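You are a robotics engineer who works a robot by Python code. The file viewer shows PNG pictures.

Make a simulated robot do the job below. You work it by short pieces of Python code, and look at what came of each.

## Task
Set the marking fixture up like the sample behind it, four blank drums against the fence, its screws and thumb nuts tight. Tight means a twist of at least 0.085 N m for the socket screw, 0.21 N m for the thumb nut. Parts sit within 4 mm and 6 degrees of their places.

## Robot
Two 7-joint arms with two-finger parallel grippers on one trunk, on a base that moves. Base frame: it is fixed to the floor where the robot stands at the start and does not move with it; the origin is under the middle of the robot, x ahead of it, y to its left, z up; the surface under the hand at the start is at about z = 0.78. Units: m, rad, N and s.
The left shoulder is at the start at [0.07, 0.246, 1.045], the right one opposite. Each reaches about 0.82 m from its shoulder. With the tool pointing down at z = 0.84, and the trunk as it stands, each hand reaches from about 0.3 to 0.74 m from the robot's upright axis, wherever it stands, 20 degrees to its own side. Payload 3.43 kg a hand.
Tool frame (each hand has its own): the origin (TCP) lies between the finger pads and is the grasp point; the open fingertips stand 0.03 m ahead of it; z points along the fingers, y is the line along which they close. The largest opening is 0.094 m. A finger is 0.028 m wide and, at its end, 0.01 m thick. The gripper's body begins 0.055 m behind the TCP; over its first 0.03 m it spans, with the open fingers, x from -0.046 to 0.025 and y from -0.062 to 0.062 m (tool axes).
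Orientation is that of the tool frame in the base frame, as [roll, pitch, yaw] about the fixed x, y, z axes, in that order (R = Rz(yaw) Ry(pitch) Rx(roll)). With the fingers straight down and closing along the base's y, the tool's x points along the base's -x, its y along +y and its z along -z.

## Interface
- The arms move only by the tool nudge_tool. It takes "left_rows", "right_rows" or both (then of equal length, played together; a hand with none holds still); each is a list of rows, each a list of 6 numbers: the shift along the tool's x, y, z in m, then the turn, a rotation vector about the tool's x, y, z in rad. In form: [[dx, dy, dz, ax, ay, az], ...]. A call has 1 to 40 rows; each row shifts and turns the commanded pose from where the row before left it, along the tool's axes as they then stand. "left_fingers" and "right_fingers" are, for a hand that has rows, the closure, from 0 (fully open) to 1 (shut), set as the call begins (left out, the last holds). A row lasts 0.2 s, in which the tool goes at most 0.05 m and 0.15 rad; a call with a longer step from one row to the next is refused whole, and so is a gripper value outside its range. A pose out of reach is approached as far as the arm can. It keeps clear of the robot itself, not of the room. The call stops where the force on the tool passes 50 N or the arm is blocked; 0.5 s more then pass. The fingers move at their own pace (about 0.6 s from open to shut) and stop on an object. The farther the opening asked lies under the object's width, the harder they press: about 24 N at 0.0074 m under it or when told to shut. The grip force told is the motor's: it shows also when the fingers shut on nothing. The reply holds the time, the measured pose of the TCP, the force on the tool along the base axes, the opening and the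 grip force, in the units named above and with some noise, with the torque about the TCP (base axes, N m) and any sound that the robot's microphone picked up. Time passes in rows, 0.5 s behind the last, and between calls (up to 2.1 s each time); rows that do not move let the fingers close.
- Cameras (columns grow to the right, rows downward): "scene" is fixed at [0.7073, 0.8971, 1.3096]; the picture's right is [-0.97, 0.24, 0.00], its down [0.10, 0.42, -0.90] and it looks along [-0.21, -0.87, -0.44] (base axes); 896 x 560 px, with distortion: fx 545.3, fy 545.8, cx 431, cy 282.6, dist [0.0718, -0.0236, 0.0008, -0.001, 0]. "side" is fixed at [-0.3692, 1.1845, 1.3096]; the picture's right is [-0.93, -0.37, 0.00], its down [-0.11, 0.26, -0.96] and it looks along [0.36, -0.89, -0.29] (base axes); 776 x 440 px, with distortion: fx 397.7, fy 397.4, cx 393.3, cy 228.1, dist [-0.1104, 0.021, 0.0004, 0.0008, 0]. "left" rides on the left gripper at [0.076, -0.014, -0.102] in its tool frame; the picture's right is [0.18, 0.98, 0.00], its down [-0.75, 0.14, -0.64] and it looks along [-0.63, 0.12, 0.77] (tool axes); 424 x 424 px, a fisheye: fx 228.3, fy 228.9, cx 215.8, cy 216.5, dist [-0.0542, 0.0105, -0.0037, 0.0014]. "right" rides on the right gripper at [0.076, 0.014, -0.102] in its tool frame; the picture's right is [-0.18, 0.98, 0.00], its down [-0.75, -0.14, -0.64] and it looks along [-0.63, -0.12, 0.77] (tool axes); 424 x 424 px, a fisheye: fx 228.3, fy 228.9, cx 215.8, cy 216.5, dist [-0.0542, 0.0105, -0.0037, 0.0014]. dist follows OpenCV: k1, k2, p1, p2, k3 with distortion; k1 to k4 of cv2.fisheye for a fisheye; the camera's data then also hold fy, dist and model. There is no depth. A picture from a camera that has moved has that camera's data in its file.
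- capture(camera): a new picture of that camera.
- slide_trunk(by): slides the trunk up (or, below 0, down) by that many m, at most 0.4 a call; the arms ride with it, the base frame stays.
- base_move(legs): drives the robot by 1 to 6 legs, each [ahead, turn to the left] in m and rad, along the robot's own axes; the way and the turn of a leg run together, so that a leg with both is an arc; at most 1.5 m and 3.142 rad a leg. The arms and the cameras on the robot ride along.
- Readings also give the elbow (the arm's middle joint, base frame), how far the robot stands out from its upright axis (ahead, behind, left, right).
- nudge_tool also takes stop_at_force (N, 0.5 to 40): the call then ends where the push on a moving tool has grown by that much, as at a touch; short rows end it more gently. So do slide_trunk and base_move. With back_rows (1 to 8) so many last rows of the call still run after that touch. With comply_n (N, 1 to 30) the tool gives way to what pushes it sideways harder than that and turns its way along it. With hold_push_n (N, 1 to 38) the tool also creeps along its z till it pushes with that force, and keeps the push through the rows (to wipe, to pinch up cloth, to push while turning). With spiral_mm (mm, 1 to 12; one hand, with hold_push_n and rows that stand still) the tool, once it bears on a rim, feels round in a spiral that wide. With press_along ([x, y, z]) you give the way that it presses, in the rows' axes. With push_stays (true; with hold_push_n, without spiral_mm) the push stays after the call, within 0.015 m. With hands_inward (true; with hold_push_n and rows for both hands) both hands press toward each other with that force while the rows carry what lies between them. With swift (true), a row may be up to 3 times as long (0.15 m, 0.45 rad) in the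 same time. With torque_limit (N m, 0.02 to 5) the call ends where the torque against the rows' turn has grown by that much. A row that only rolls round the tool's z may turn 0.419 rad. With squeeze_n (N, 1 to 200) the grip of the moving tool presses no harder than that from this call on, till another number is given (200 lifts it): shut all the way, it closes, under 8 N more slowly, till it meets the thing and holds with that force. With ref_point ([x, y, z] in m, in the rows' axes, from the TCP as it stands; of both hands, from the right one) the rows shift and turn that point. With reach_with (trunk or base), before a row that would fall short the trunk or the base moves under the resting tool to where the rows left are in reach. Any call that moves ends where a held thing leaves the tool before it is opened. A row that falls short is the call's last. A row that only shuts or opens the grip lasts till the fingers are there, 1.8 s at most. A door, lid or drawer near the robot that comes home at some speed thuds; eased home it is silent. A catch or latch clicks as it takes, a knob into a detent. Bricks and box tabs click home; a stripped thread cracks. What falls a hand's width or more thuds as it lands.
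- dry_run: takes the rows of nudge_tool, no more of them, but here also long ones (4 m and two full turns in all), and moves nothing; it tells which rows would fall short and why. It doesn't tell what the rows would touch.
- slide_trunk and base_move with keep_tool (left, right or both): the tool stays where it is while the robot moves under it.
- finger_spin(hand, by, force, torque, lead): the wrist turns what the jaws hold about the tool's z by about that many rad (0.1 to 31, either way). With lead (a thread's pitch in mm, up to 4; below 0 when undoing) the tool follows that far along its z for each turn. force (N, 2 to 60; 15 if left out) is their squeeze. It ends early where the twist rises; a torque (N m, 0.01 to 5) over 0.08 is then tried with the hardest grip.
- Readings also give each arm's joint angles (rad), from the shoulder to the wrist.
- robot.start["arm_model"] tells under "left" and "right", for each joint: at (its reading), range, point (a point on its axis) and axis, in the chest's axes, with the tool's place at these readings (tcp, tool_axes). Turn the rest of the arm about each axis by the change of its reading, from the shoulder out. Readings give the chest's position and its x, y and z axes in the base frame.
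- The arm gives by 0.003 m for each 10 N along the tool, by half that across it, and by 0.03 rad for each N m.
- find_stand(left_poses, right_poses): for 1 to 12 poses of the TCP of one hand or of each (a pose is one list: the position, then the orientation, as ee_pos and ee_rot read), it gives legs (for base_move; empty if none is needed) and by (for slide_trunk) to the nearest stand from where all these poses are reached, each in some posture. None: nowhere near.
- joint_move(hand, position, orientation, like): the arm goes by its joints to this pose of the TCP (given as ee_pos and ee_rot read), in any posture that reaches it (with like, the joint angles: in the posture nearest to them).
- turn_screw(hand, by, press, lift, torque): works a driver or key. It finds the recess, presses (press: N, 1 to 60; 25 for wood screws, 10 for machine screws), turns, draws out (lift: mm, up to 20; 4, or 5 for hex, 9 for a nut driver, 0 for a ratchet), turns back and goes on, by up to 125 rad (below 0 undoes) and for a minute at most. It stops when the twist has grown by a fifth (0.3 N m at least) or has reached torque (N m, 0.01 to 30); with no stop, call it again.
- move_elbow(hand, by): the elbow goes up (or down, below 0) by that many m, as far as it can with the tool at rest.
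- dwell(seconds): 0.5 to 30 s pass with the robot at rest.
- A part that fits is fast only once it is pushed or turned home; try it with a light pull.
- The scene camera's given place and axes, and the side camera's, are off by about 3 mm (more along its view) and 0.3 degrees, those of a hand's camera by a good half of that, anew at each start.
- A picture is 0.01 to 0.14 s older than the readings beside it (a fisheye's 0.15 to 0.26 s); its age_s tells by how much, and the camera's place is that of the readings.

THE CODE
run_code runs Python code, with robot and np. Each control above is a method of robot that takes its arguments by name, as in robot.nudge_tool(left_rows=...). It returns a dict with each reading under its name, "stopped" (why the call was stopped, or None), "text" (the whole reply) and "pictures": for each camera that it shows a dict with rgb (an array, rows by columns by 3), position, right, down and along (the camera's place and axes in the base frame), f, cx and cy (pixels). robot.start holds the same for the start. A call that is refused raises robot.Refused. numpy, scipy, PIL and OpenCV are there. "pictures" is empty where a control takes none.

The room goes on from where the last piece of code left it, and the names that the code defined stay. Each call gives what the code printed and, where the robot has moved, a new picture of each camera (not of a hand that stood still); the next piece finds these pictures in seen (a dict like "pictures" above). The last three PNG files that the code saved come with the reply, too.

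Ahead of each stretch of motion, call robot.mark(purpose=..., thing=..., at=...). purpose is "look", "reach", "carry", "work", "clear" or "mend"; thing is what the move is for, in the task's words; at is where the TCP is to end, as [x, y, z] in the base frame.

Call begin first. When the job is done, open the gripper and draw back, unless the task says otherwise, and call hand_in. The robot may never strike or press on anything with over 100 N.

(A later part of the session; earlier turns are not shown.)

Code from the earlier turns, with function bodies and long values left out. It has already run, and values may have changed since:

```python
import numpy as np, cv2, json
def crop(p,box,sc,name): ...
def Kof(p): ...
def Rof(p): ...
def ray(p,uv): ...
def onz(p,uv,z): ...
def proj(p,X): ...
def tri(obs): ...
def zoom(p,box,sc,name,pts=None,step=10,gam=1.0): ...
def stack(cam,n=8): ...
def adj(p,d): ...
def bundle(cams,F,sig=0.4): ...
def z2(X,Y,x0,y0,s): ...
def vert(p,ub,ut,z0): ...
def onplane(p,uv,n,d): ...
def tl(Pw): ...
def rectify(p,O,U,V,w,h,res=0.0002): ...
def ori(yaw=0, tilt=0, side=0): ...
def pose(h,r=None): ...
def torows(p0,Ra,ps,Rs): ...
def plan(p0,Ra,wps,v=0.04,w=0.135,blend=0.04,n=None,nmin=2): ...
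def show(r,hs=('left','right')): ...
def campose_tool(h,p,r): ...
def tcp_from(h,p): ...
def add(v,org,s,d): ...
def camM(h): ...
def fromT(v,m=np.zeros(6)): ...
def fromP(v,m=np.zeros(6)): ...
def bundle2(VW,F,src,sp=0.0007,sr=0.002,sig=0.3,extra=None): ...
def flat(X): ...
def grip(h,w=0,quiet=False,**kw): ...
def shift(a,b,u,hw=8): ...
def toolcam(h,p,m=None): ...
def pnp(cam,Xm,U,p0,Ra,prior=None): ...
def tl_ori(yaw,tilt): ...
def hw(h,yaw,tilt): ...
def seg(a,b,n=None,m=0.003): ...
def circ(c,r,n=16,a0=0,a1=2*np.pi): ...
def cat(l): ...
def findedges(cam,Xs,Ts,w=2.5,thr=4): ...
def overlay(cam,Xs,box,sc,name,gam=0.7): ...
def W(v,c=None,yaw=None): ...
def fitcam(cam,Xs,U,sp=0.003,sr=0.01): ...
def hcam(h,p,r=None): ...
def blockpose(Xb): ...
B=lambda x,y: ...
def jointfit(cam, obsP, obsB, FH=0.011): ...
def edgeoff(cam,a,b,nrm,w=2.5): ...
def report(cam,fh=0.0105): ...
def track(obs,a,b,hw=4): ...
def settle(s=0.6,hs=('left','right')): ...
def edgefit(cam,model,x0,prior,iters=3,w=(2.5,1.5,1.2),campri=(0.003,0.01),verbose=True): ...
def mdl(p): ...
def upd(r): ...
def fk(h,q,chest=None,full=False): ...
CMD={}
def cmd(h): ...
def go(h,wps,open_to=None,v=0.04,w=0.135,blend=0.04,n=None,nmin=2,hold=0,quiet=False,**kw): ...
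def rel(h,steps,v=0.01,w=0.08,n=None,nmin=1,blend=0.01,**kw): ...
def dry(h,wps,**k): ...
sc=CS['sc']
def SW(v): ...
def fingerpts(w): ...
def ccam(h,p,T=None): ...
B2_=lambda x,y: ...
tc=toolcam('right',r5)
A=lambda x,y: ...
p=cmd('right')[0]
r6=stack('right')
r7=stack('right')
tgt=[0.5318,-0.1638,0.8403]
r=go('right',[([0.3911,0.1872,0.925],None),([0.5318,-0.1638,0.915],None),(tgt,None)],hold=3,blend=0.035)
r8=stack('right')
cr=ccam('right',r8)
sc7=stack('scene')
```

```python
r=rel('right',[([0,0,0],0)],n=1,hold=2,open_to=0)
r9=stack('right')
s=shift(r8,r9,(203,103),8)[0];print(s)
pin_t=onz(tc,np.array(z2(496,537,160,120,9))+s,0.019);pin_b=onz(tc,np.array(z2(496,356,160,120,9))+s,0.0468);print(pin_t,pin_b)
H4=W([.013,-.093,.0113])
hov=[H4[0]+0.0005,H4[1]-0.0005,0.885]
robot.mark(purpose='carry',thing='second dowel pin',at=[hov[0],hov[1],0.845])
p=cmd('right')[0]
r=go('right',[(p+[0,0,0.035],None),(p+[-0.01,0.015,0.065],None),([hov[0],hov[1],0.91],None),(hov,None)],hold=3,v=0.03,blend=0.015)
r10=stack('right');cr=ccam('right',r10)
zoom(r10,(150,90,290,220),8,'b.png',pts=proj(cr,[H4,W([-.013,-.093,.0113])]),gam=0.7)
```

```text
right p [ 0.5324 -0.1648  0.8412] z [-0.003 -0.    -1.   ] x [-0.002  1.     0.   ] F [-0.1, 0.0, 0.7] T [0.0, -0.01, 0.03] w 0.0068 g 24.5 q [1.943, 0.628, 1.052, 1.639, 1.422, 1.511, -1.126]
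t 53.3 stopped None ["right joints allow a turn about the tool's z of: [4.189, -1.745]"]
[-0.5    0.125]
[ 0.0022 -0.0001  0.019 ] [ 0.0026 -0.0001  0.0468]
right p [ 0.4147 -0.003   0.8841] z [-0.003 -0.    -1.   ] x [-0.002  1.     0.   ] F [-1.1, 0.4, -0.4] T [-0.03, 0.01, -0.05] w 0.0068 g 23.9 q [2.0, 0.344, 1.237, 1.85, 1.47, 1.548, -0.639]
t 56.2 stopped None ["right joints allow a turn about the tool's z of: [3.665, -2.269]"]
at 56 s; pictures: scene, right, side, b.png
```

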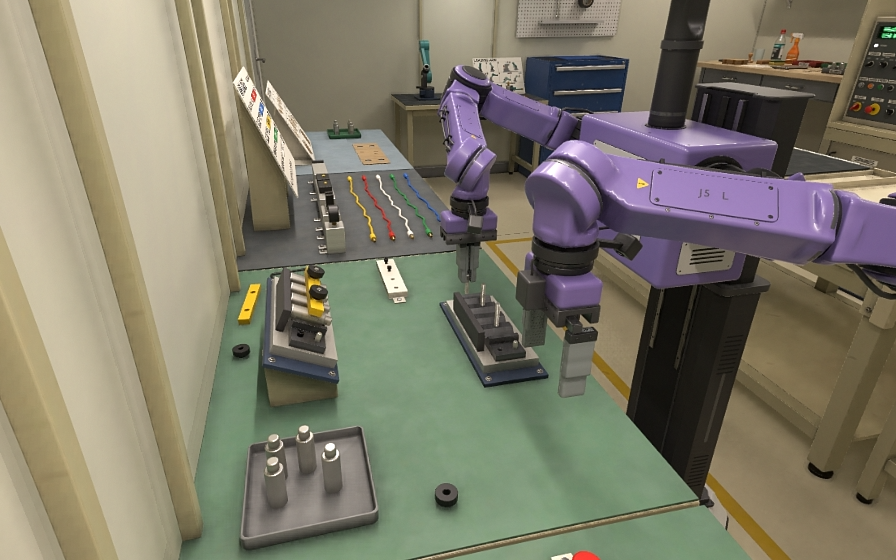

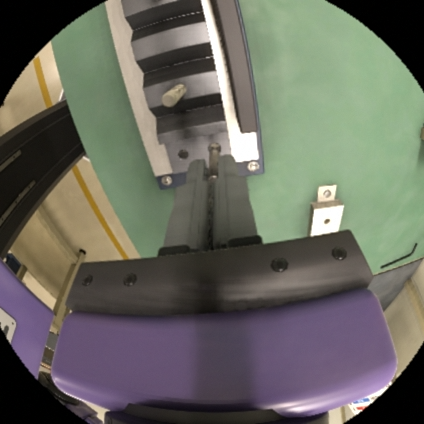

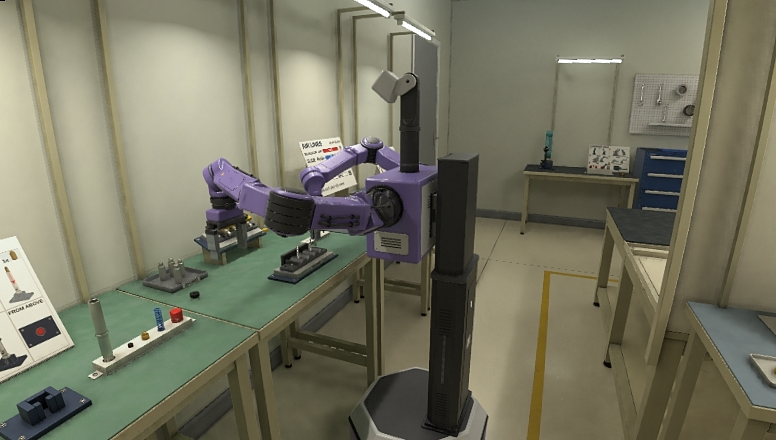

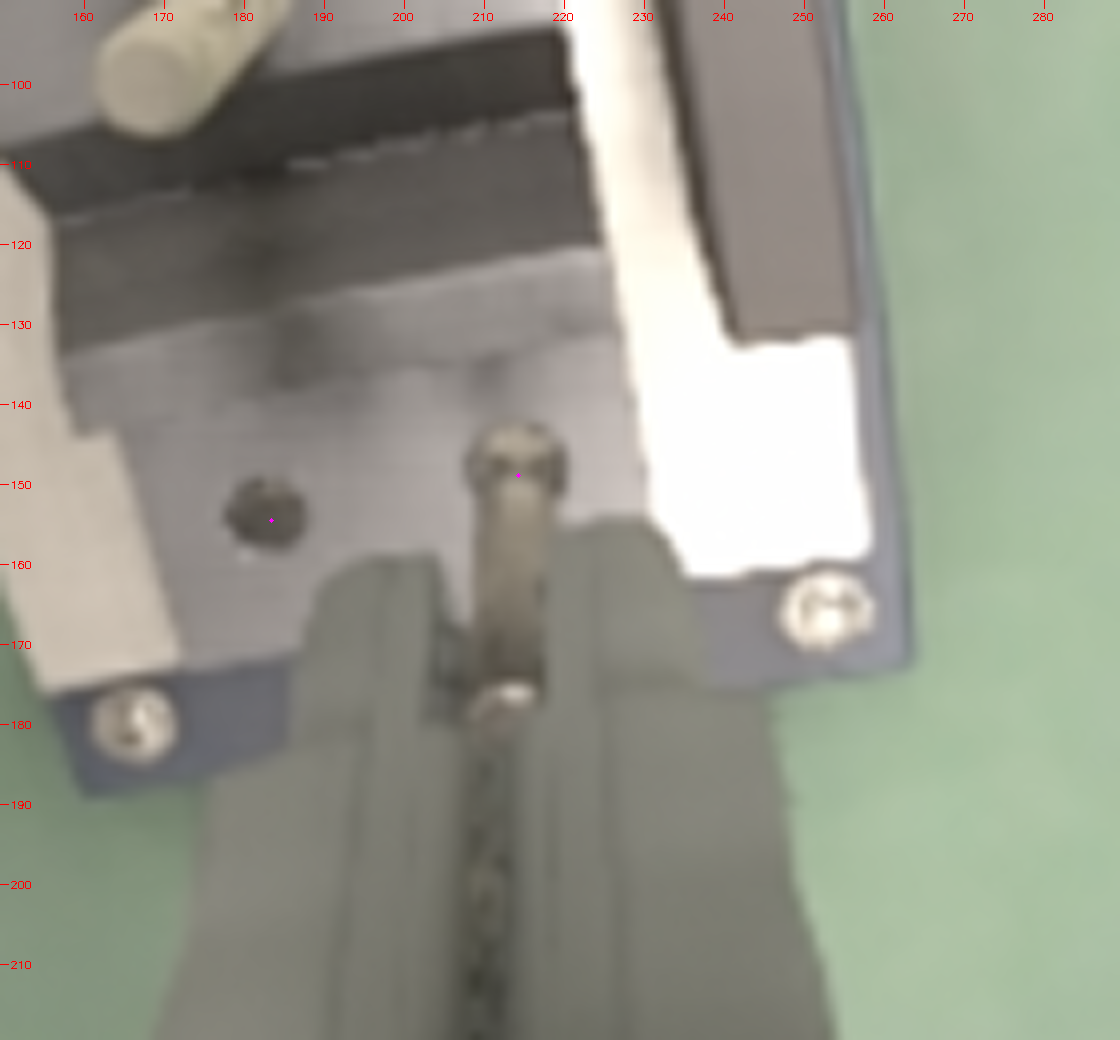

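```python
A=lambda x,y:z2(x,y,150,90,8)
ht=onz(tc,A(517,468),0.0707);h2=onz(tc,A(267,515),0.0707);print('hole in tool',ht,h2,np.linalg.norm(ht-h2))
print('tip',onz(tc,A(514,473),0.057))
d=ht-np.array([0.0024,-0.0002,0]);print(d)
r=rel('right',[([d[1],d[0],-0.010],0)],n=2,quiet=True)
p=cmd('right')[0]
r=go('right',[([p[0],p[1],0.839],None)],v=0.003,stop_at_force=6,hold=2)
print(fk('right',r['right_joint angles'])[0],p)
r11=stack('right');zoom(r11,(150,110,290,230),8,'b.png',gam=0.7)
```

```text
hole in tool [ 0.0013 -0.0005  0.0707] [ 0.0013 -0.0268  0.0707] 0.026316886096018188
tip [0.0066 0.0003 0.057 ]
[-0.0011 -0.0003  0.0707]
right p [ 0.4155 -0.0036  0.8448] z [-0.001 -0.    -1.   ] x [-0.002  1.     0.   ] F [-0.2, -1.2, 1.4] T [-0.02, -0.01, 0.01] w 0.0068 g 23.7 q [1.934, 0.33, 1.196, 1.855, 1.421, 1.477, -0.586]
t 60.6 stopped stopped in row 15 (right hand): the force on the tool changed by as much as was asked; the commanded pose now lies on the row's line, as far along as the tool got ["right joints allow a turn about the tool's z of: [3.665, -2.269]", "stopped in row 15 (right hand): the force on the tool changed by as much as was asked; the commanded pose now lies on the row's line, as far along as the tool got"]
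[ 0.4172 -0.0022  0.8476] [ 0.4158 -0.003   0.875 ]
at 61 s; pictures: scene, right, side, b.png
```

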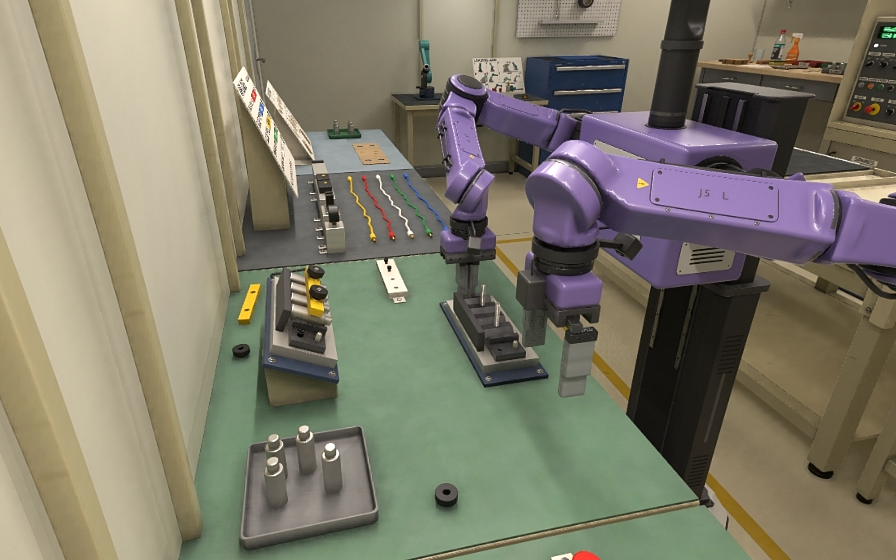

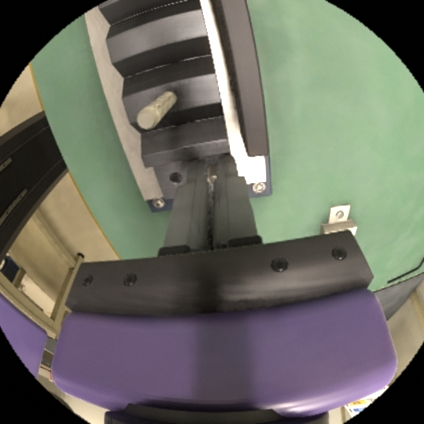

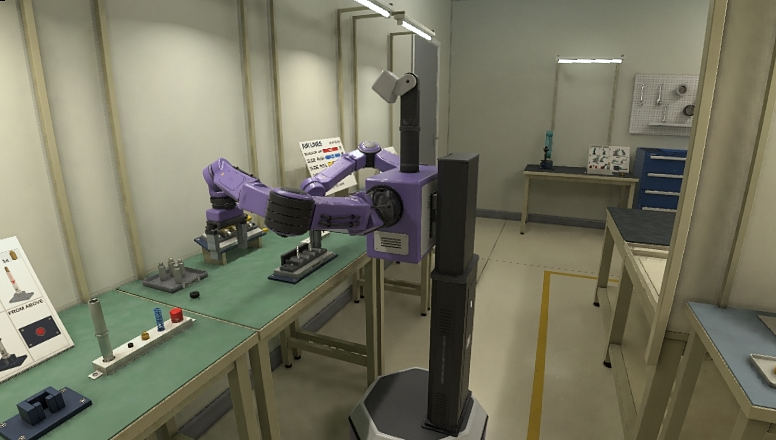

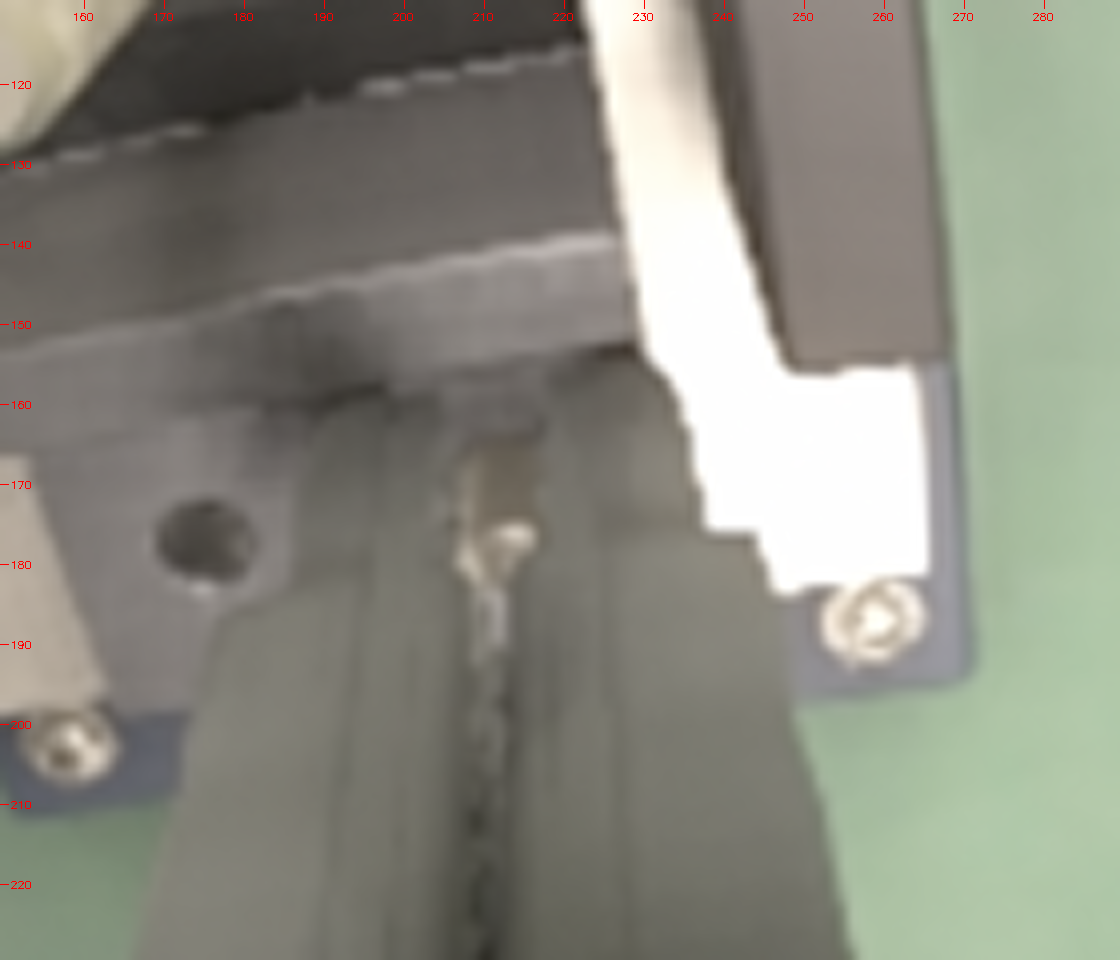

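```python
CMD['right']=(np.array([0.4158,-0.003,0.8437]),ori(-90))
robot.mark(purpose='clear',thing='second dowel pin',at=[0.416,-0.003,0.885])
r=grip('right',0.018,quiet=True)
tgt=[0.5318,-0.2020,0.8277]
robot.mark(purpose='reach',thing='first socket screw',at=tgt)
r=go('right',[([0.4158,-0.003,0.895],None),([tgt[0],tgt[1],0.875],None),(tgt,None)],hold=3,blend=0.025,open_to=0.02)
r12=stack('right');cr=ccam('right',r12)
zoom(r12,(160,120,270,220),9,'a.png',pts=proj(cr,[[tgt[0],tgt[1],z] for z in(0.7935,0.805)]),gam=0.5)
```

```text
right p [ 0.533  -0.2025  0.8291] z [-0.001 -0.    -1.   ] x [-0.002  1.     0.   ] F [-0.7, -0.4, 0.1] T [-0.02, -0.01, 0.03] w 0.0196 g 0.0 q [1.951, 0.712, 1.005, 1.658, 1.414, 1.482, -1.182]
t 63.8 stopped None ["right joints allow a turn about the tool's z of: [4.189, -1.745]"]
at 64 s; pictures: scene, right, side, a.png
```

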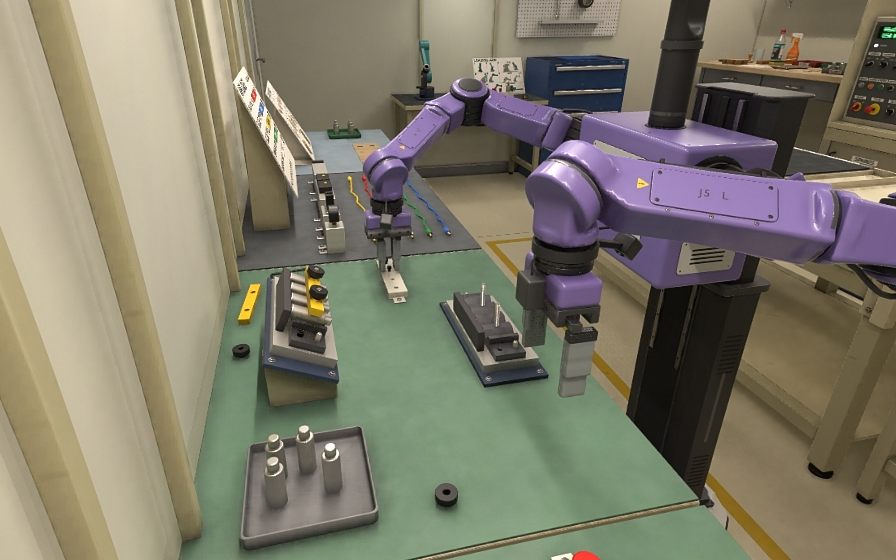

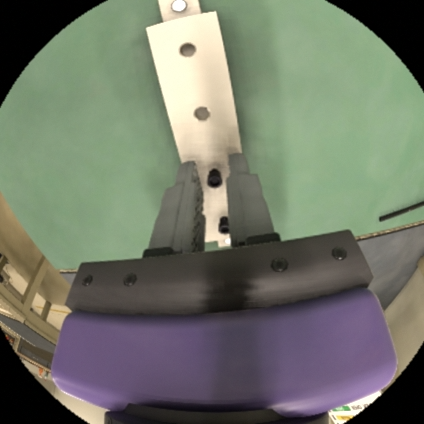

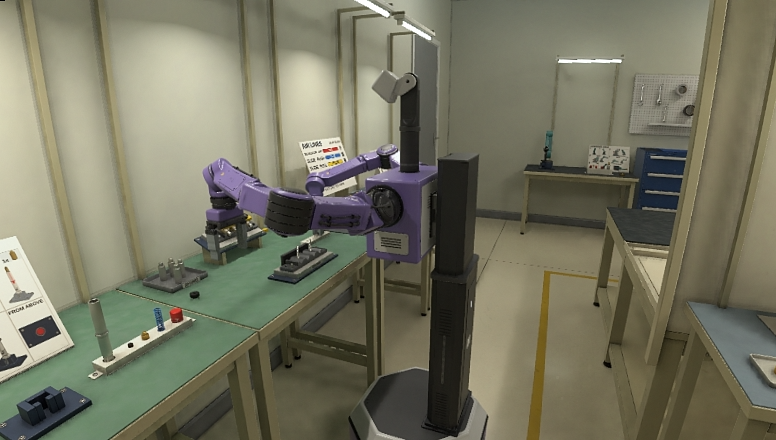

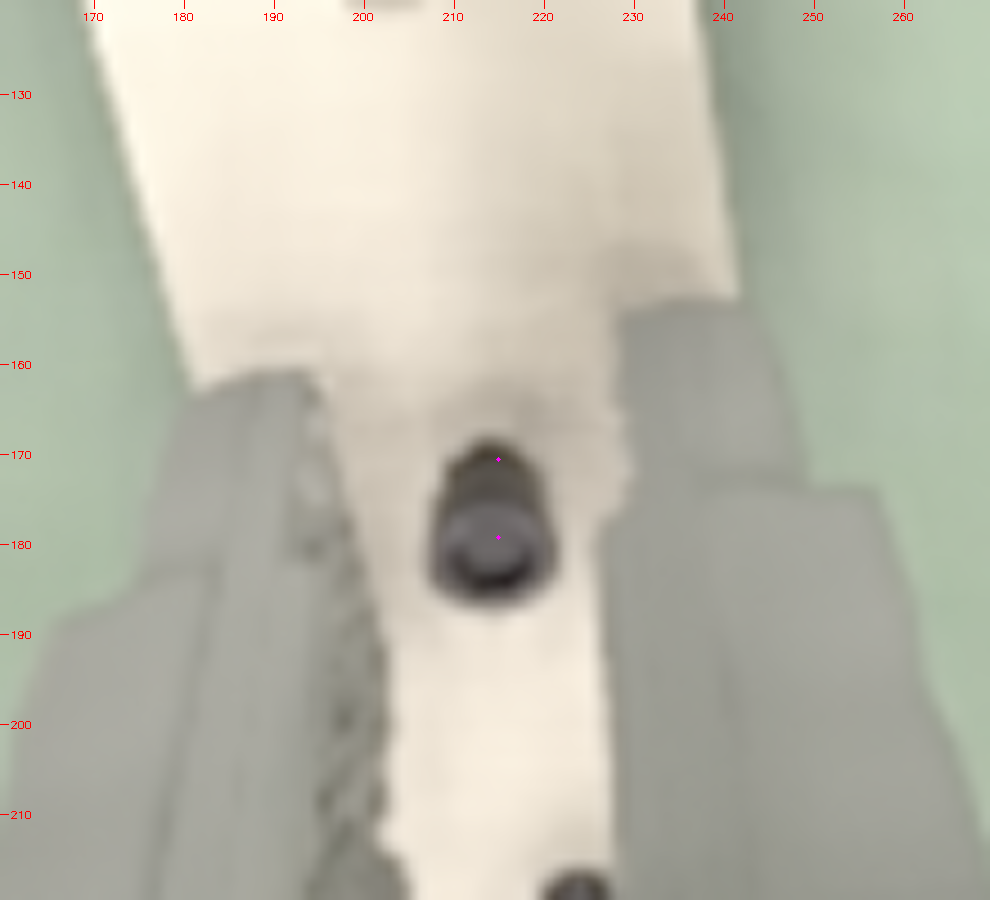

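```python
r=rel('right',[([-0.0002,0,-0.0015],0)],n=1,hold=3,open_to=0)
r13=stack('right')
s=shift(r12,r13,(202,113),8)[0];print(s)
print('screw in tool before',onz(tc,z2(492,553,160,120,9),0.8287-0.805),onz(tc,z2(490,438,160,120,9),0.8287-0.7935))
H2=W([.013,.093,.0113])
hov=[H2[0]+0.0007,H2[1]+0.0022,0.868]
robot.mark(purpose='carry',thing='first socket screw',at=[hov[0],hov[1],0.846])
p=cmd('right')[0]
r=go('right',[(p+[0,0,0.03],None),(p+[-0.005,0.02,0.08],None),([hov[0]+0.02,hov[1],0.935],None),([hov[0],hov[1],0.90],None),(hov,None)],hold=3,v=0.04,blend=0.02)
r14=stack('right');cr=ccam('right',r14)
zoom(r13,(170,130,260,210),9,'a.png',gam=0.5)
zoom(r14,(150,100,290,220),8,'b.png',pts=proj(cr,[H2,W([-.013,.093,.0228])]),gam=0.6)
```

```text
right p [ 0.5322 -0.2014  0.8298] z [ 0.002  0.001 -1.   ] x [-0.002  1.     0.001] F [0.0, -0.4, 2.3] T [0.0, -0.06, -0.01] w 0.009 g 23.9 q [1.951, 0.712, 1.004, 1.663, 1.412, 1.48, -1.178]
t 64.7 stopped None ["right joints allow a turn about the tool's z of: [4.189, -1.745]"]
[1.25 0.5 ]
screw in tool before [-0.0018 -0.0008  0.0237] [ 0.0014 -0.0004  0.0352]
right p [0.4165 0.1893 0.8697] z [-0.001  0.001 -1.   ] x [-0.002  1.     0.001] F [-0.1, -0.5, 0.1] T [0.01, 0.01, 0.01] w 0.009 g 24.1 q [1.881, -0.314, 1.283, 1.154, 1.524, 1.62, -0.681]
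t 68.6 stopped None ["right joints allow a turn about the tool's z of: [3.665, -2.269]"]
at 69 s; pictures: scene, right, side, a.png, b.png
```

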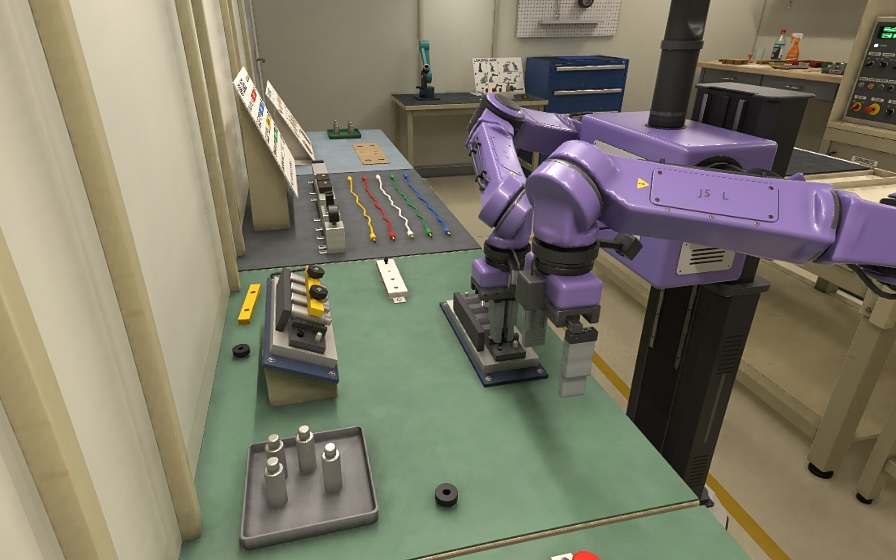

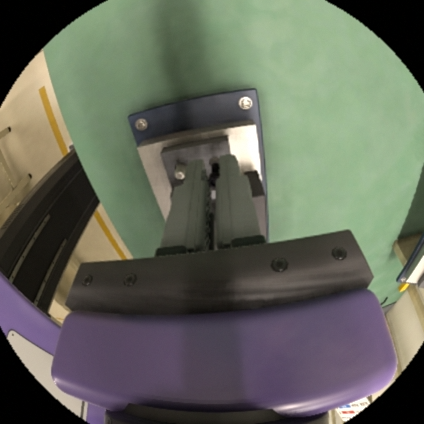

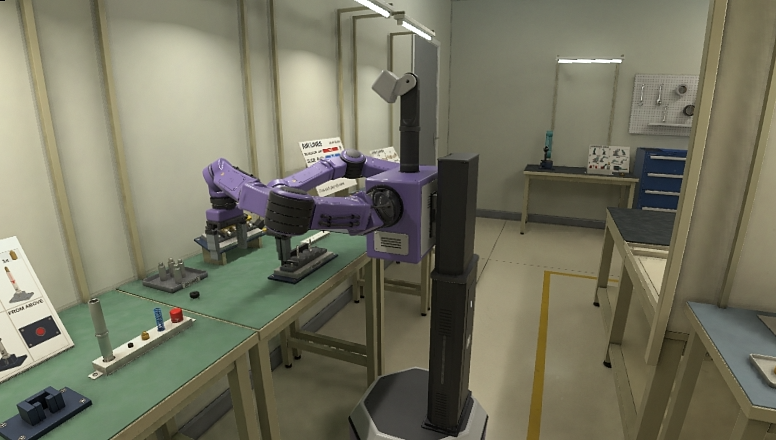

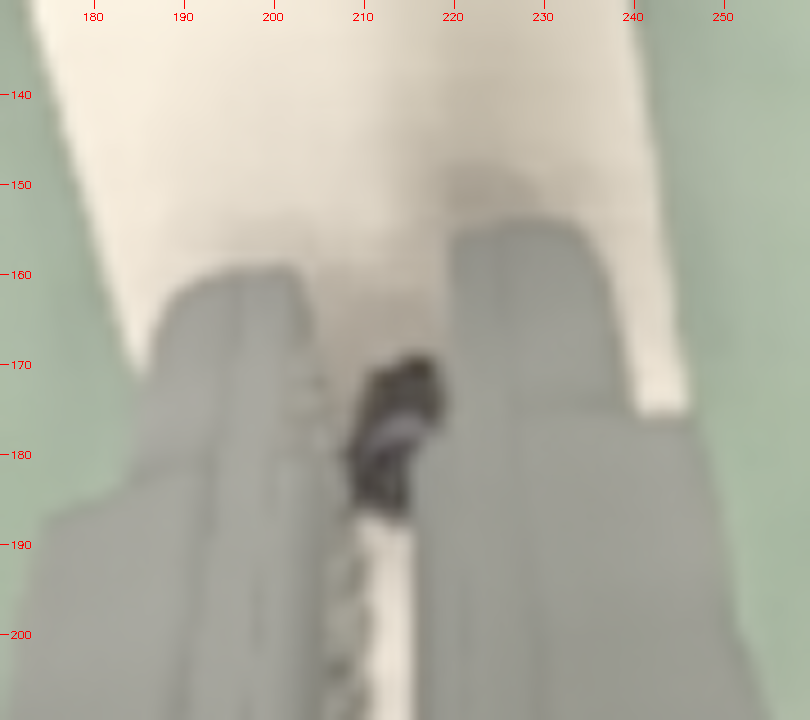

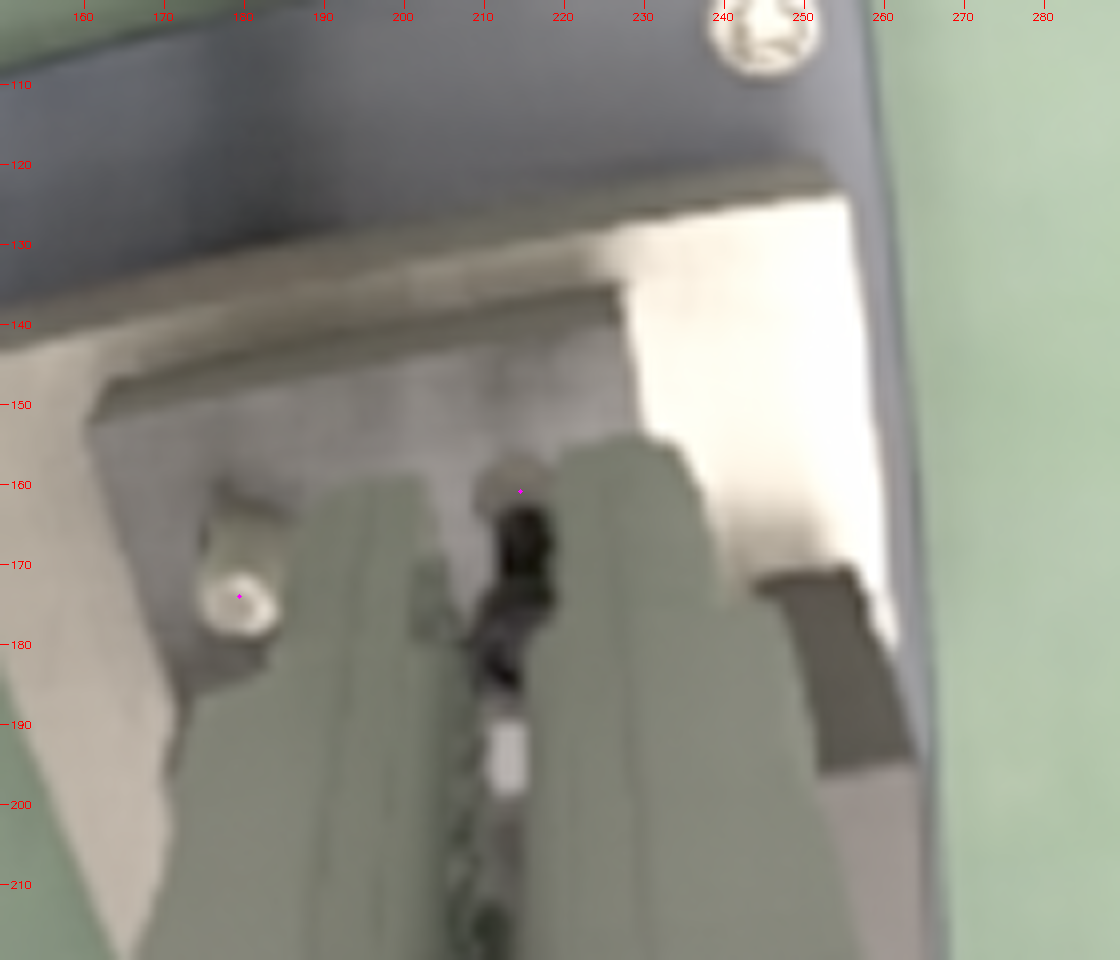

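```python
A=lambda x,y:z2(x,y,150,100,8)
ht=onz(tc,A(517,490),0.055);tip=onz(tc,A(524,503),0.0455);print(ht,tip,onz(tc,A(240,606),0.0435))
sx=np.array([(-0.0021+tip[0]-0.0021)/2,(tip[1]-0.0003)/2*1.0]);d=ht[:2]-sx;print(sx,d)
r=rel('right',[([d[1],d[0],-0.005],0)],n=2,quiet=True)
p=cmd('right')[0]
r=go('right',[([p[0],p[1],0.839],None)],v=0.002,stop_at_force=4,hold=2)
print(fk('right',r['right_joint angles'])[0],p)
r15=stack('right');zoom(r15,(150,110,290,230),8,'b.png',gam=0.6)
```

```text
[-0.0026 -0.0012  0.055 ] [0.0005 0.0001 0.0455] [-0.0038 -0.0273  0.0435]
[-0.0018 -0.0001] [-0.0008 -0.0011]
right p [0.4152 0.1871 0.8472] z [-0.002  0.003 -1.   ] x [-0.002  1.     0.003] F [1.0, 2.9, -0.2] T [0.08, 0.04, 0.01] w 0.009 g 23.7 q [1.841, -0.307, 1.262, 1.173, 1.508, 1.578, -0.651]
t 72.4 stopped stopped in row 13 (right hand): the force on the tool changed by as much as was asked; the commanded pose now lies on the row's line, as far along as the tool got ["right joints allow a turn about the tool's z of: [3.665, -2.269]", "stopped in row 13 (right hand): the force on the tool changed by as much as was asked; the commanded pose now lies on the row's line, as far along as the tool got"]
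[0.4171 0.1867 0.8494] [0.4158 0.186  0.863 ]
at 72 s; pictures: scene, right, side, b.png
```

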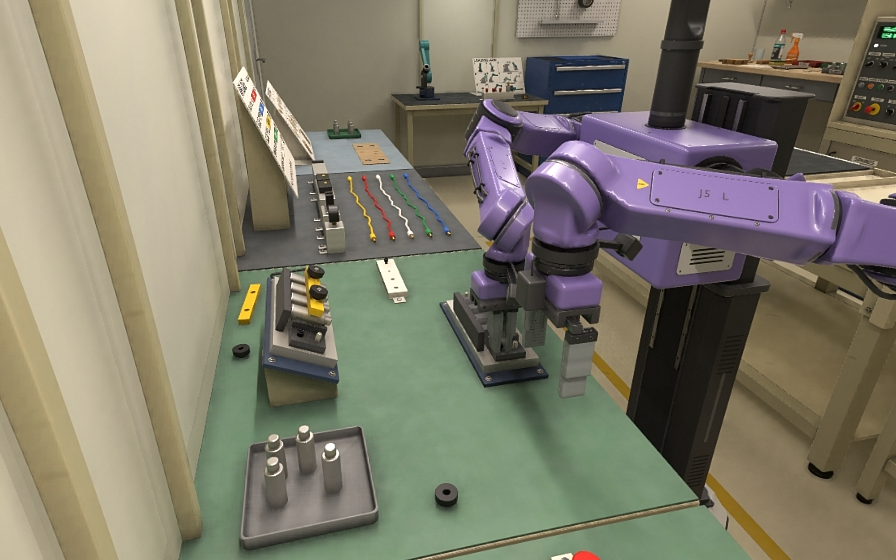

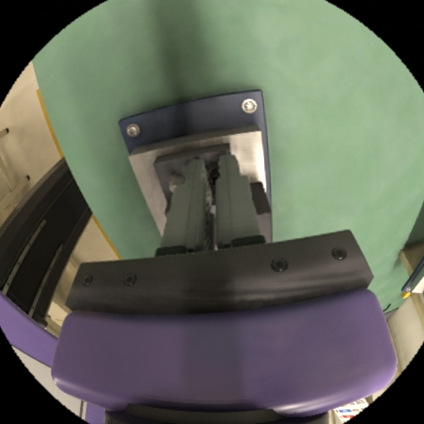

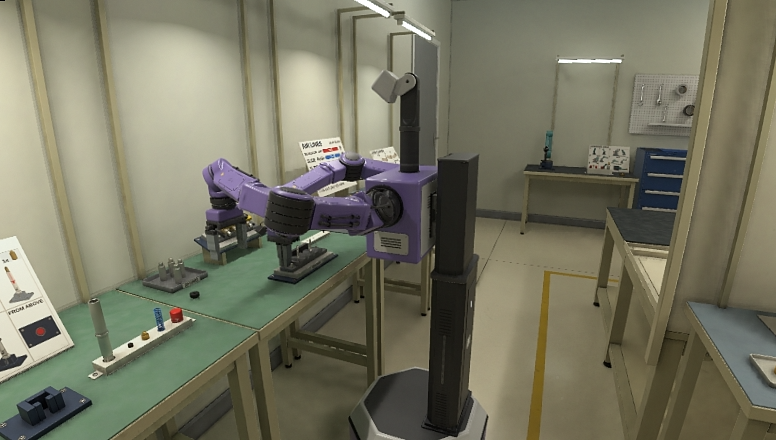

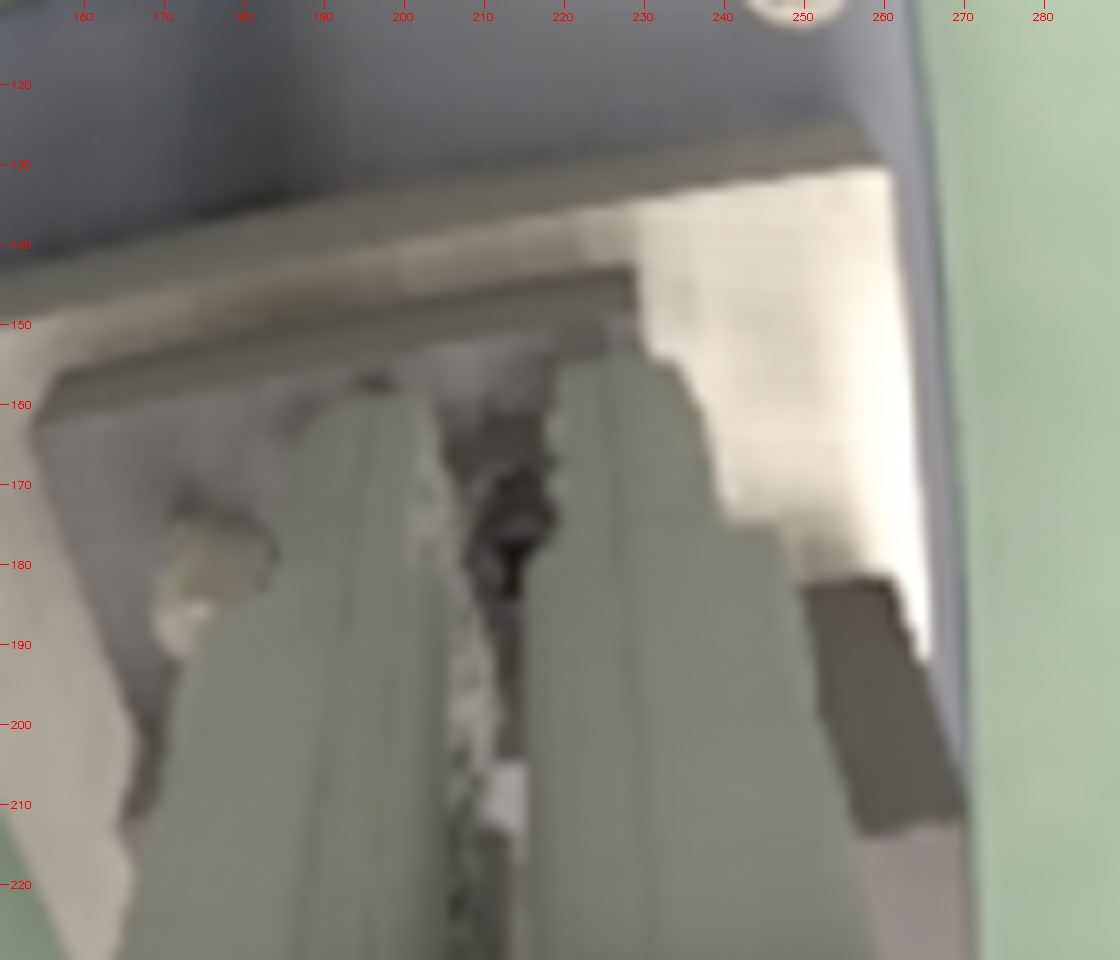

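```python
CMD['right']=(np.array([0.4158,0.186,0.8457]),ori(-90))
robot.mark(purpose='clear',thing='first socket screw',at=[0.416,0.186,0.92])
r=grip('right',0.017,quiet=True)
tgt=[0.5314,-0.2440,0.8262]
robot.mark(purpose='reach',thing='second socket screw',at=tgt)
r=go('right',[([0.4158,0.187,0.925],None),([0.50,-0.1,0.92],None),([tgt[0],tgt[1],0.875],None),(tgt,None)],hold=3,blend=0.03)
r16=stack('right');cr=ccam('right',r16)
zoom(r16,(160,120,270,220),9,'a.png',pts=proj(cr,[[tgt[0],tgt[1],z] for z in(0.7935,0.805)]),gam=0.5)
sc7=stack('scene');zoom(sc7,(475,325,545,375),14,'b.png',pts=proj(sc,[W([.013,.093,z]) for z in(.0113,.0163,.0213,.0263)]),gam=0.6,step=5)
```

```text
right p [ 0.5338 -0.2452  0.8275] z [-0.002  0.001 -1.   ] x [-0.002  1.     0.001] F [0.5, -0.2, -0.7] T [-0.03, 0.0, 0.0] w 0.0172 g 0.1 q [1.96, 0.813, 0.988, 1.667, 1.384, 1.499, -1.274]
t 77.1 stopped None ["right joints allow a turn about the tool's z of: [4.363, -1.745]"]
at 77 s; pictures: scene, right, side, a.png, b.png
```

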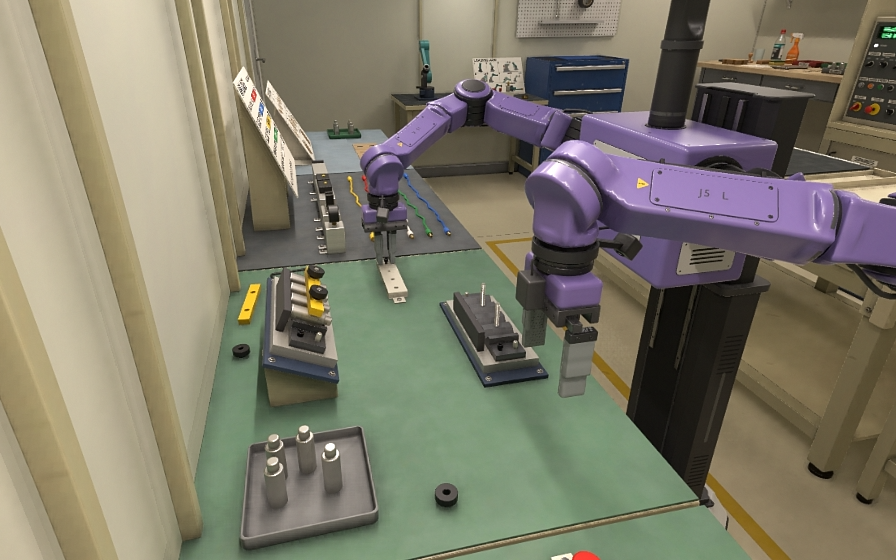

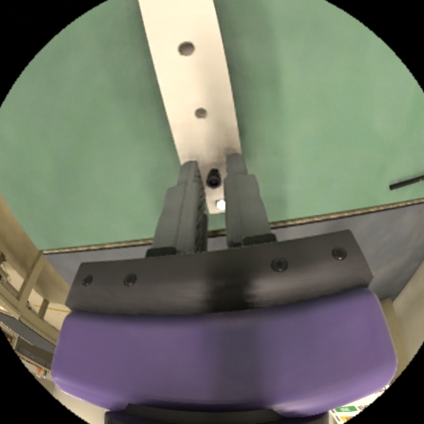

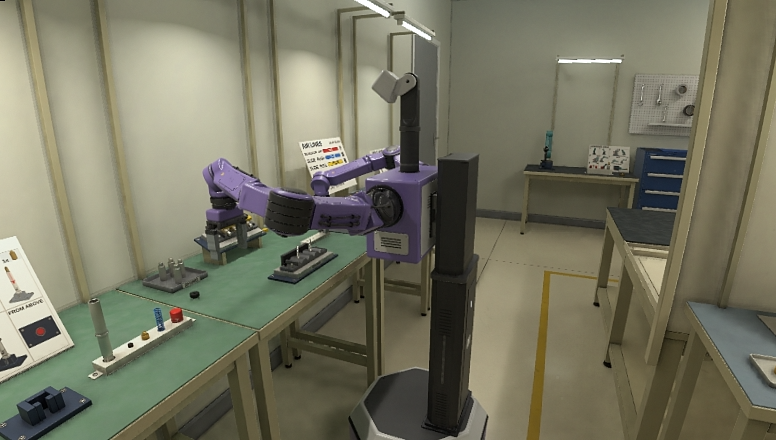

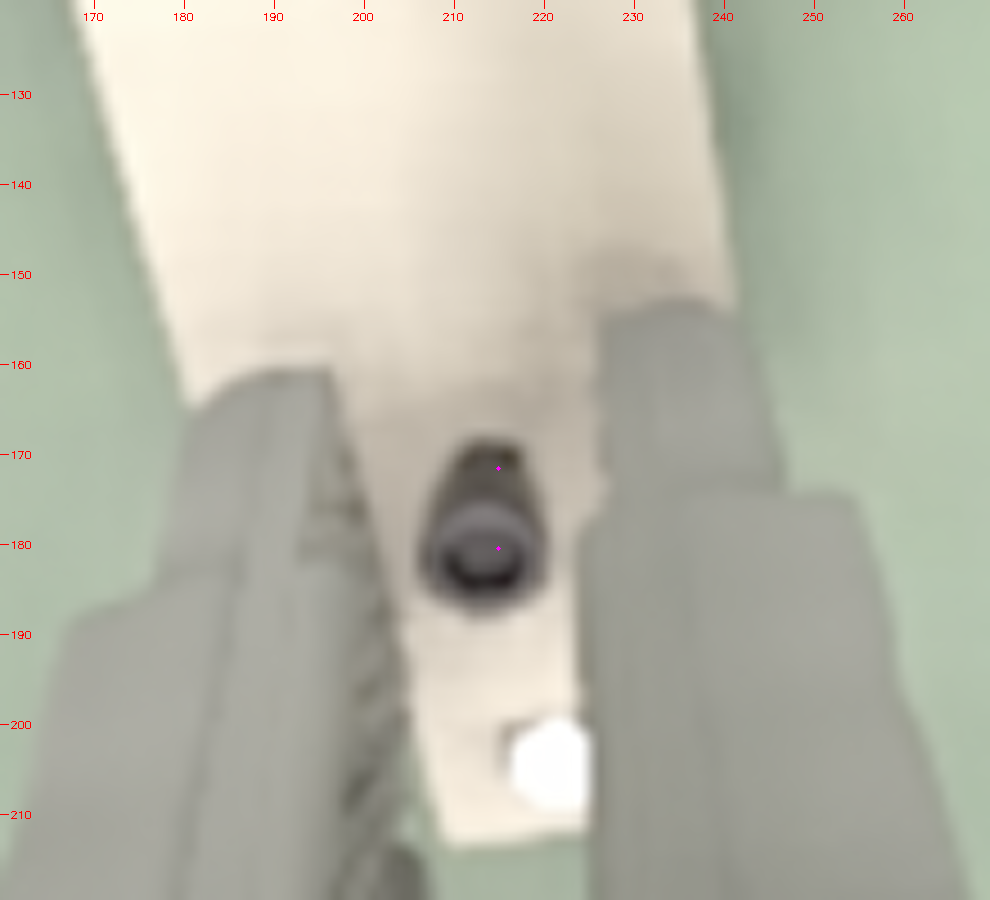

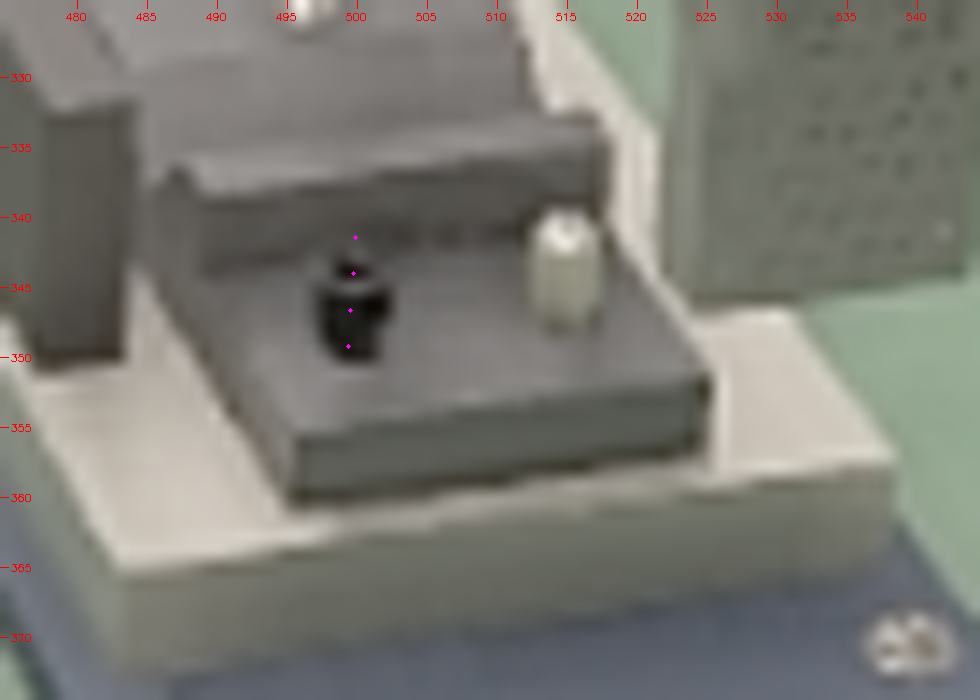

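```python
print('screw in tool before',onz(tc,z2(484,559,160,120,9),0.8272-0.805))
r=rel('right',[([-0.0008,-0.0015,0],0)],n=1,hold=1,quiet=True)
r=rel('right',[([0,0,0],0)],n=1,hold=2,open_to=0)
r17=stack('right');s=shift(r16,r17,(201,113),8)[0];print(s)
H3=W([-.013,-.093,.0113])
hov=[H3[0]-0.0004,H3[1]-0.001,0.868]
robot.mark(purpose='carry',thing='second socket screw',at=[hov[0],hov[1],0.846])
p=cmd('right')[0]
r=go('right',[(p+[0,0,0.03],None),(p+[-0.01,0.02,0.06],None),([hov[0],hov[1],0.895],None),(hov,None)],hold=4,v=0.04,blend=0.015)
r18=stack('right');cr=ccam('right',r18)
zoom(r17,(170,130,260,210),9,'a.png',gam=0.5)
zoom(r18,(150,100,290,220),8,'b.png',pts=proj(cr,[H3,W([.013,-.093,.0228])]),gam=0.6)
```

```text
screw in tool before [-0.0013 -0.0013  0.0222]
right p [ 0.532  -0.2467  0.8293] z [-0.002  0.001 -1.   ] x [-0.002  1.     0.001] F [0.0, 0.2, -0.6] T [-0.01, 0.01, -0.03] w 0.0092 g 23.6 q [1.963, 0.82, 0.986, 1.672, 1.384, 1.503, -1.274]
t 78.7 stopped None ["right joints allow a turn about the tool's z of: [4.363, -1.745]"]
[ 2.25 -3.  ]
right p [ 0.3903 -0.0013  0.8688] z [-0.002  0.001 -1.   ] x [-0.002  1.     0.001] F [-0.4, -0.4, 0.2] T [0.0, -0.02, 0.03] w 0.0092 g 24.3 q [1.983, 0.356, 1.241, 1.941, 1.438, 1.515, -0.541]
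t 81.8 stopped None ["right joints allow a turn about the tool's z of: [4.363, -2.443]"]
at 82 s; pictures: scene, right, side, a.png, b.png
```

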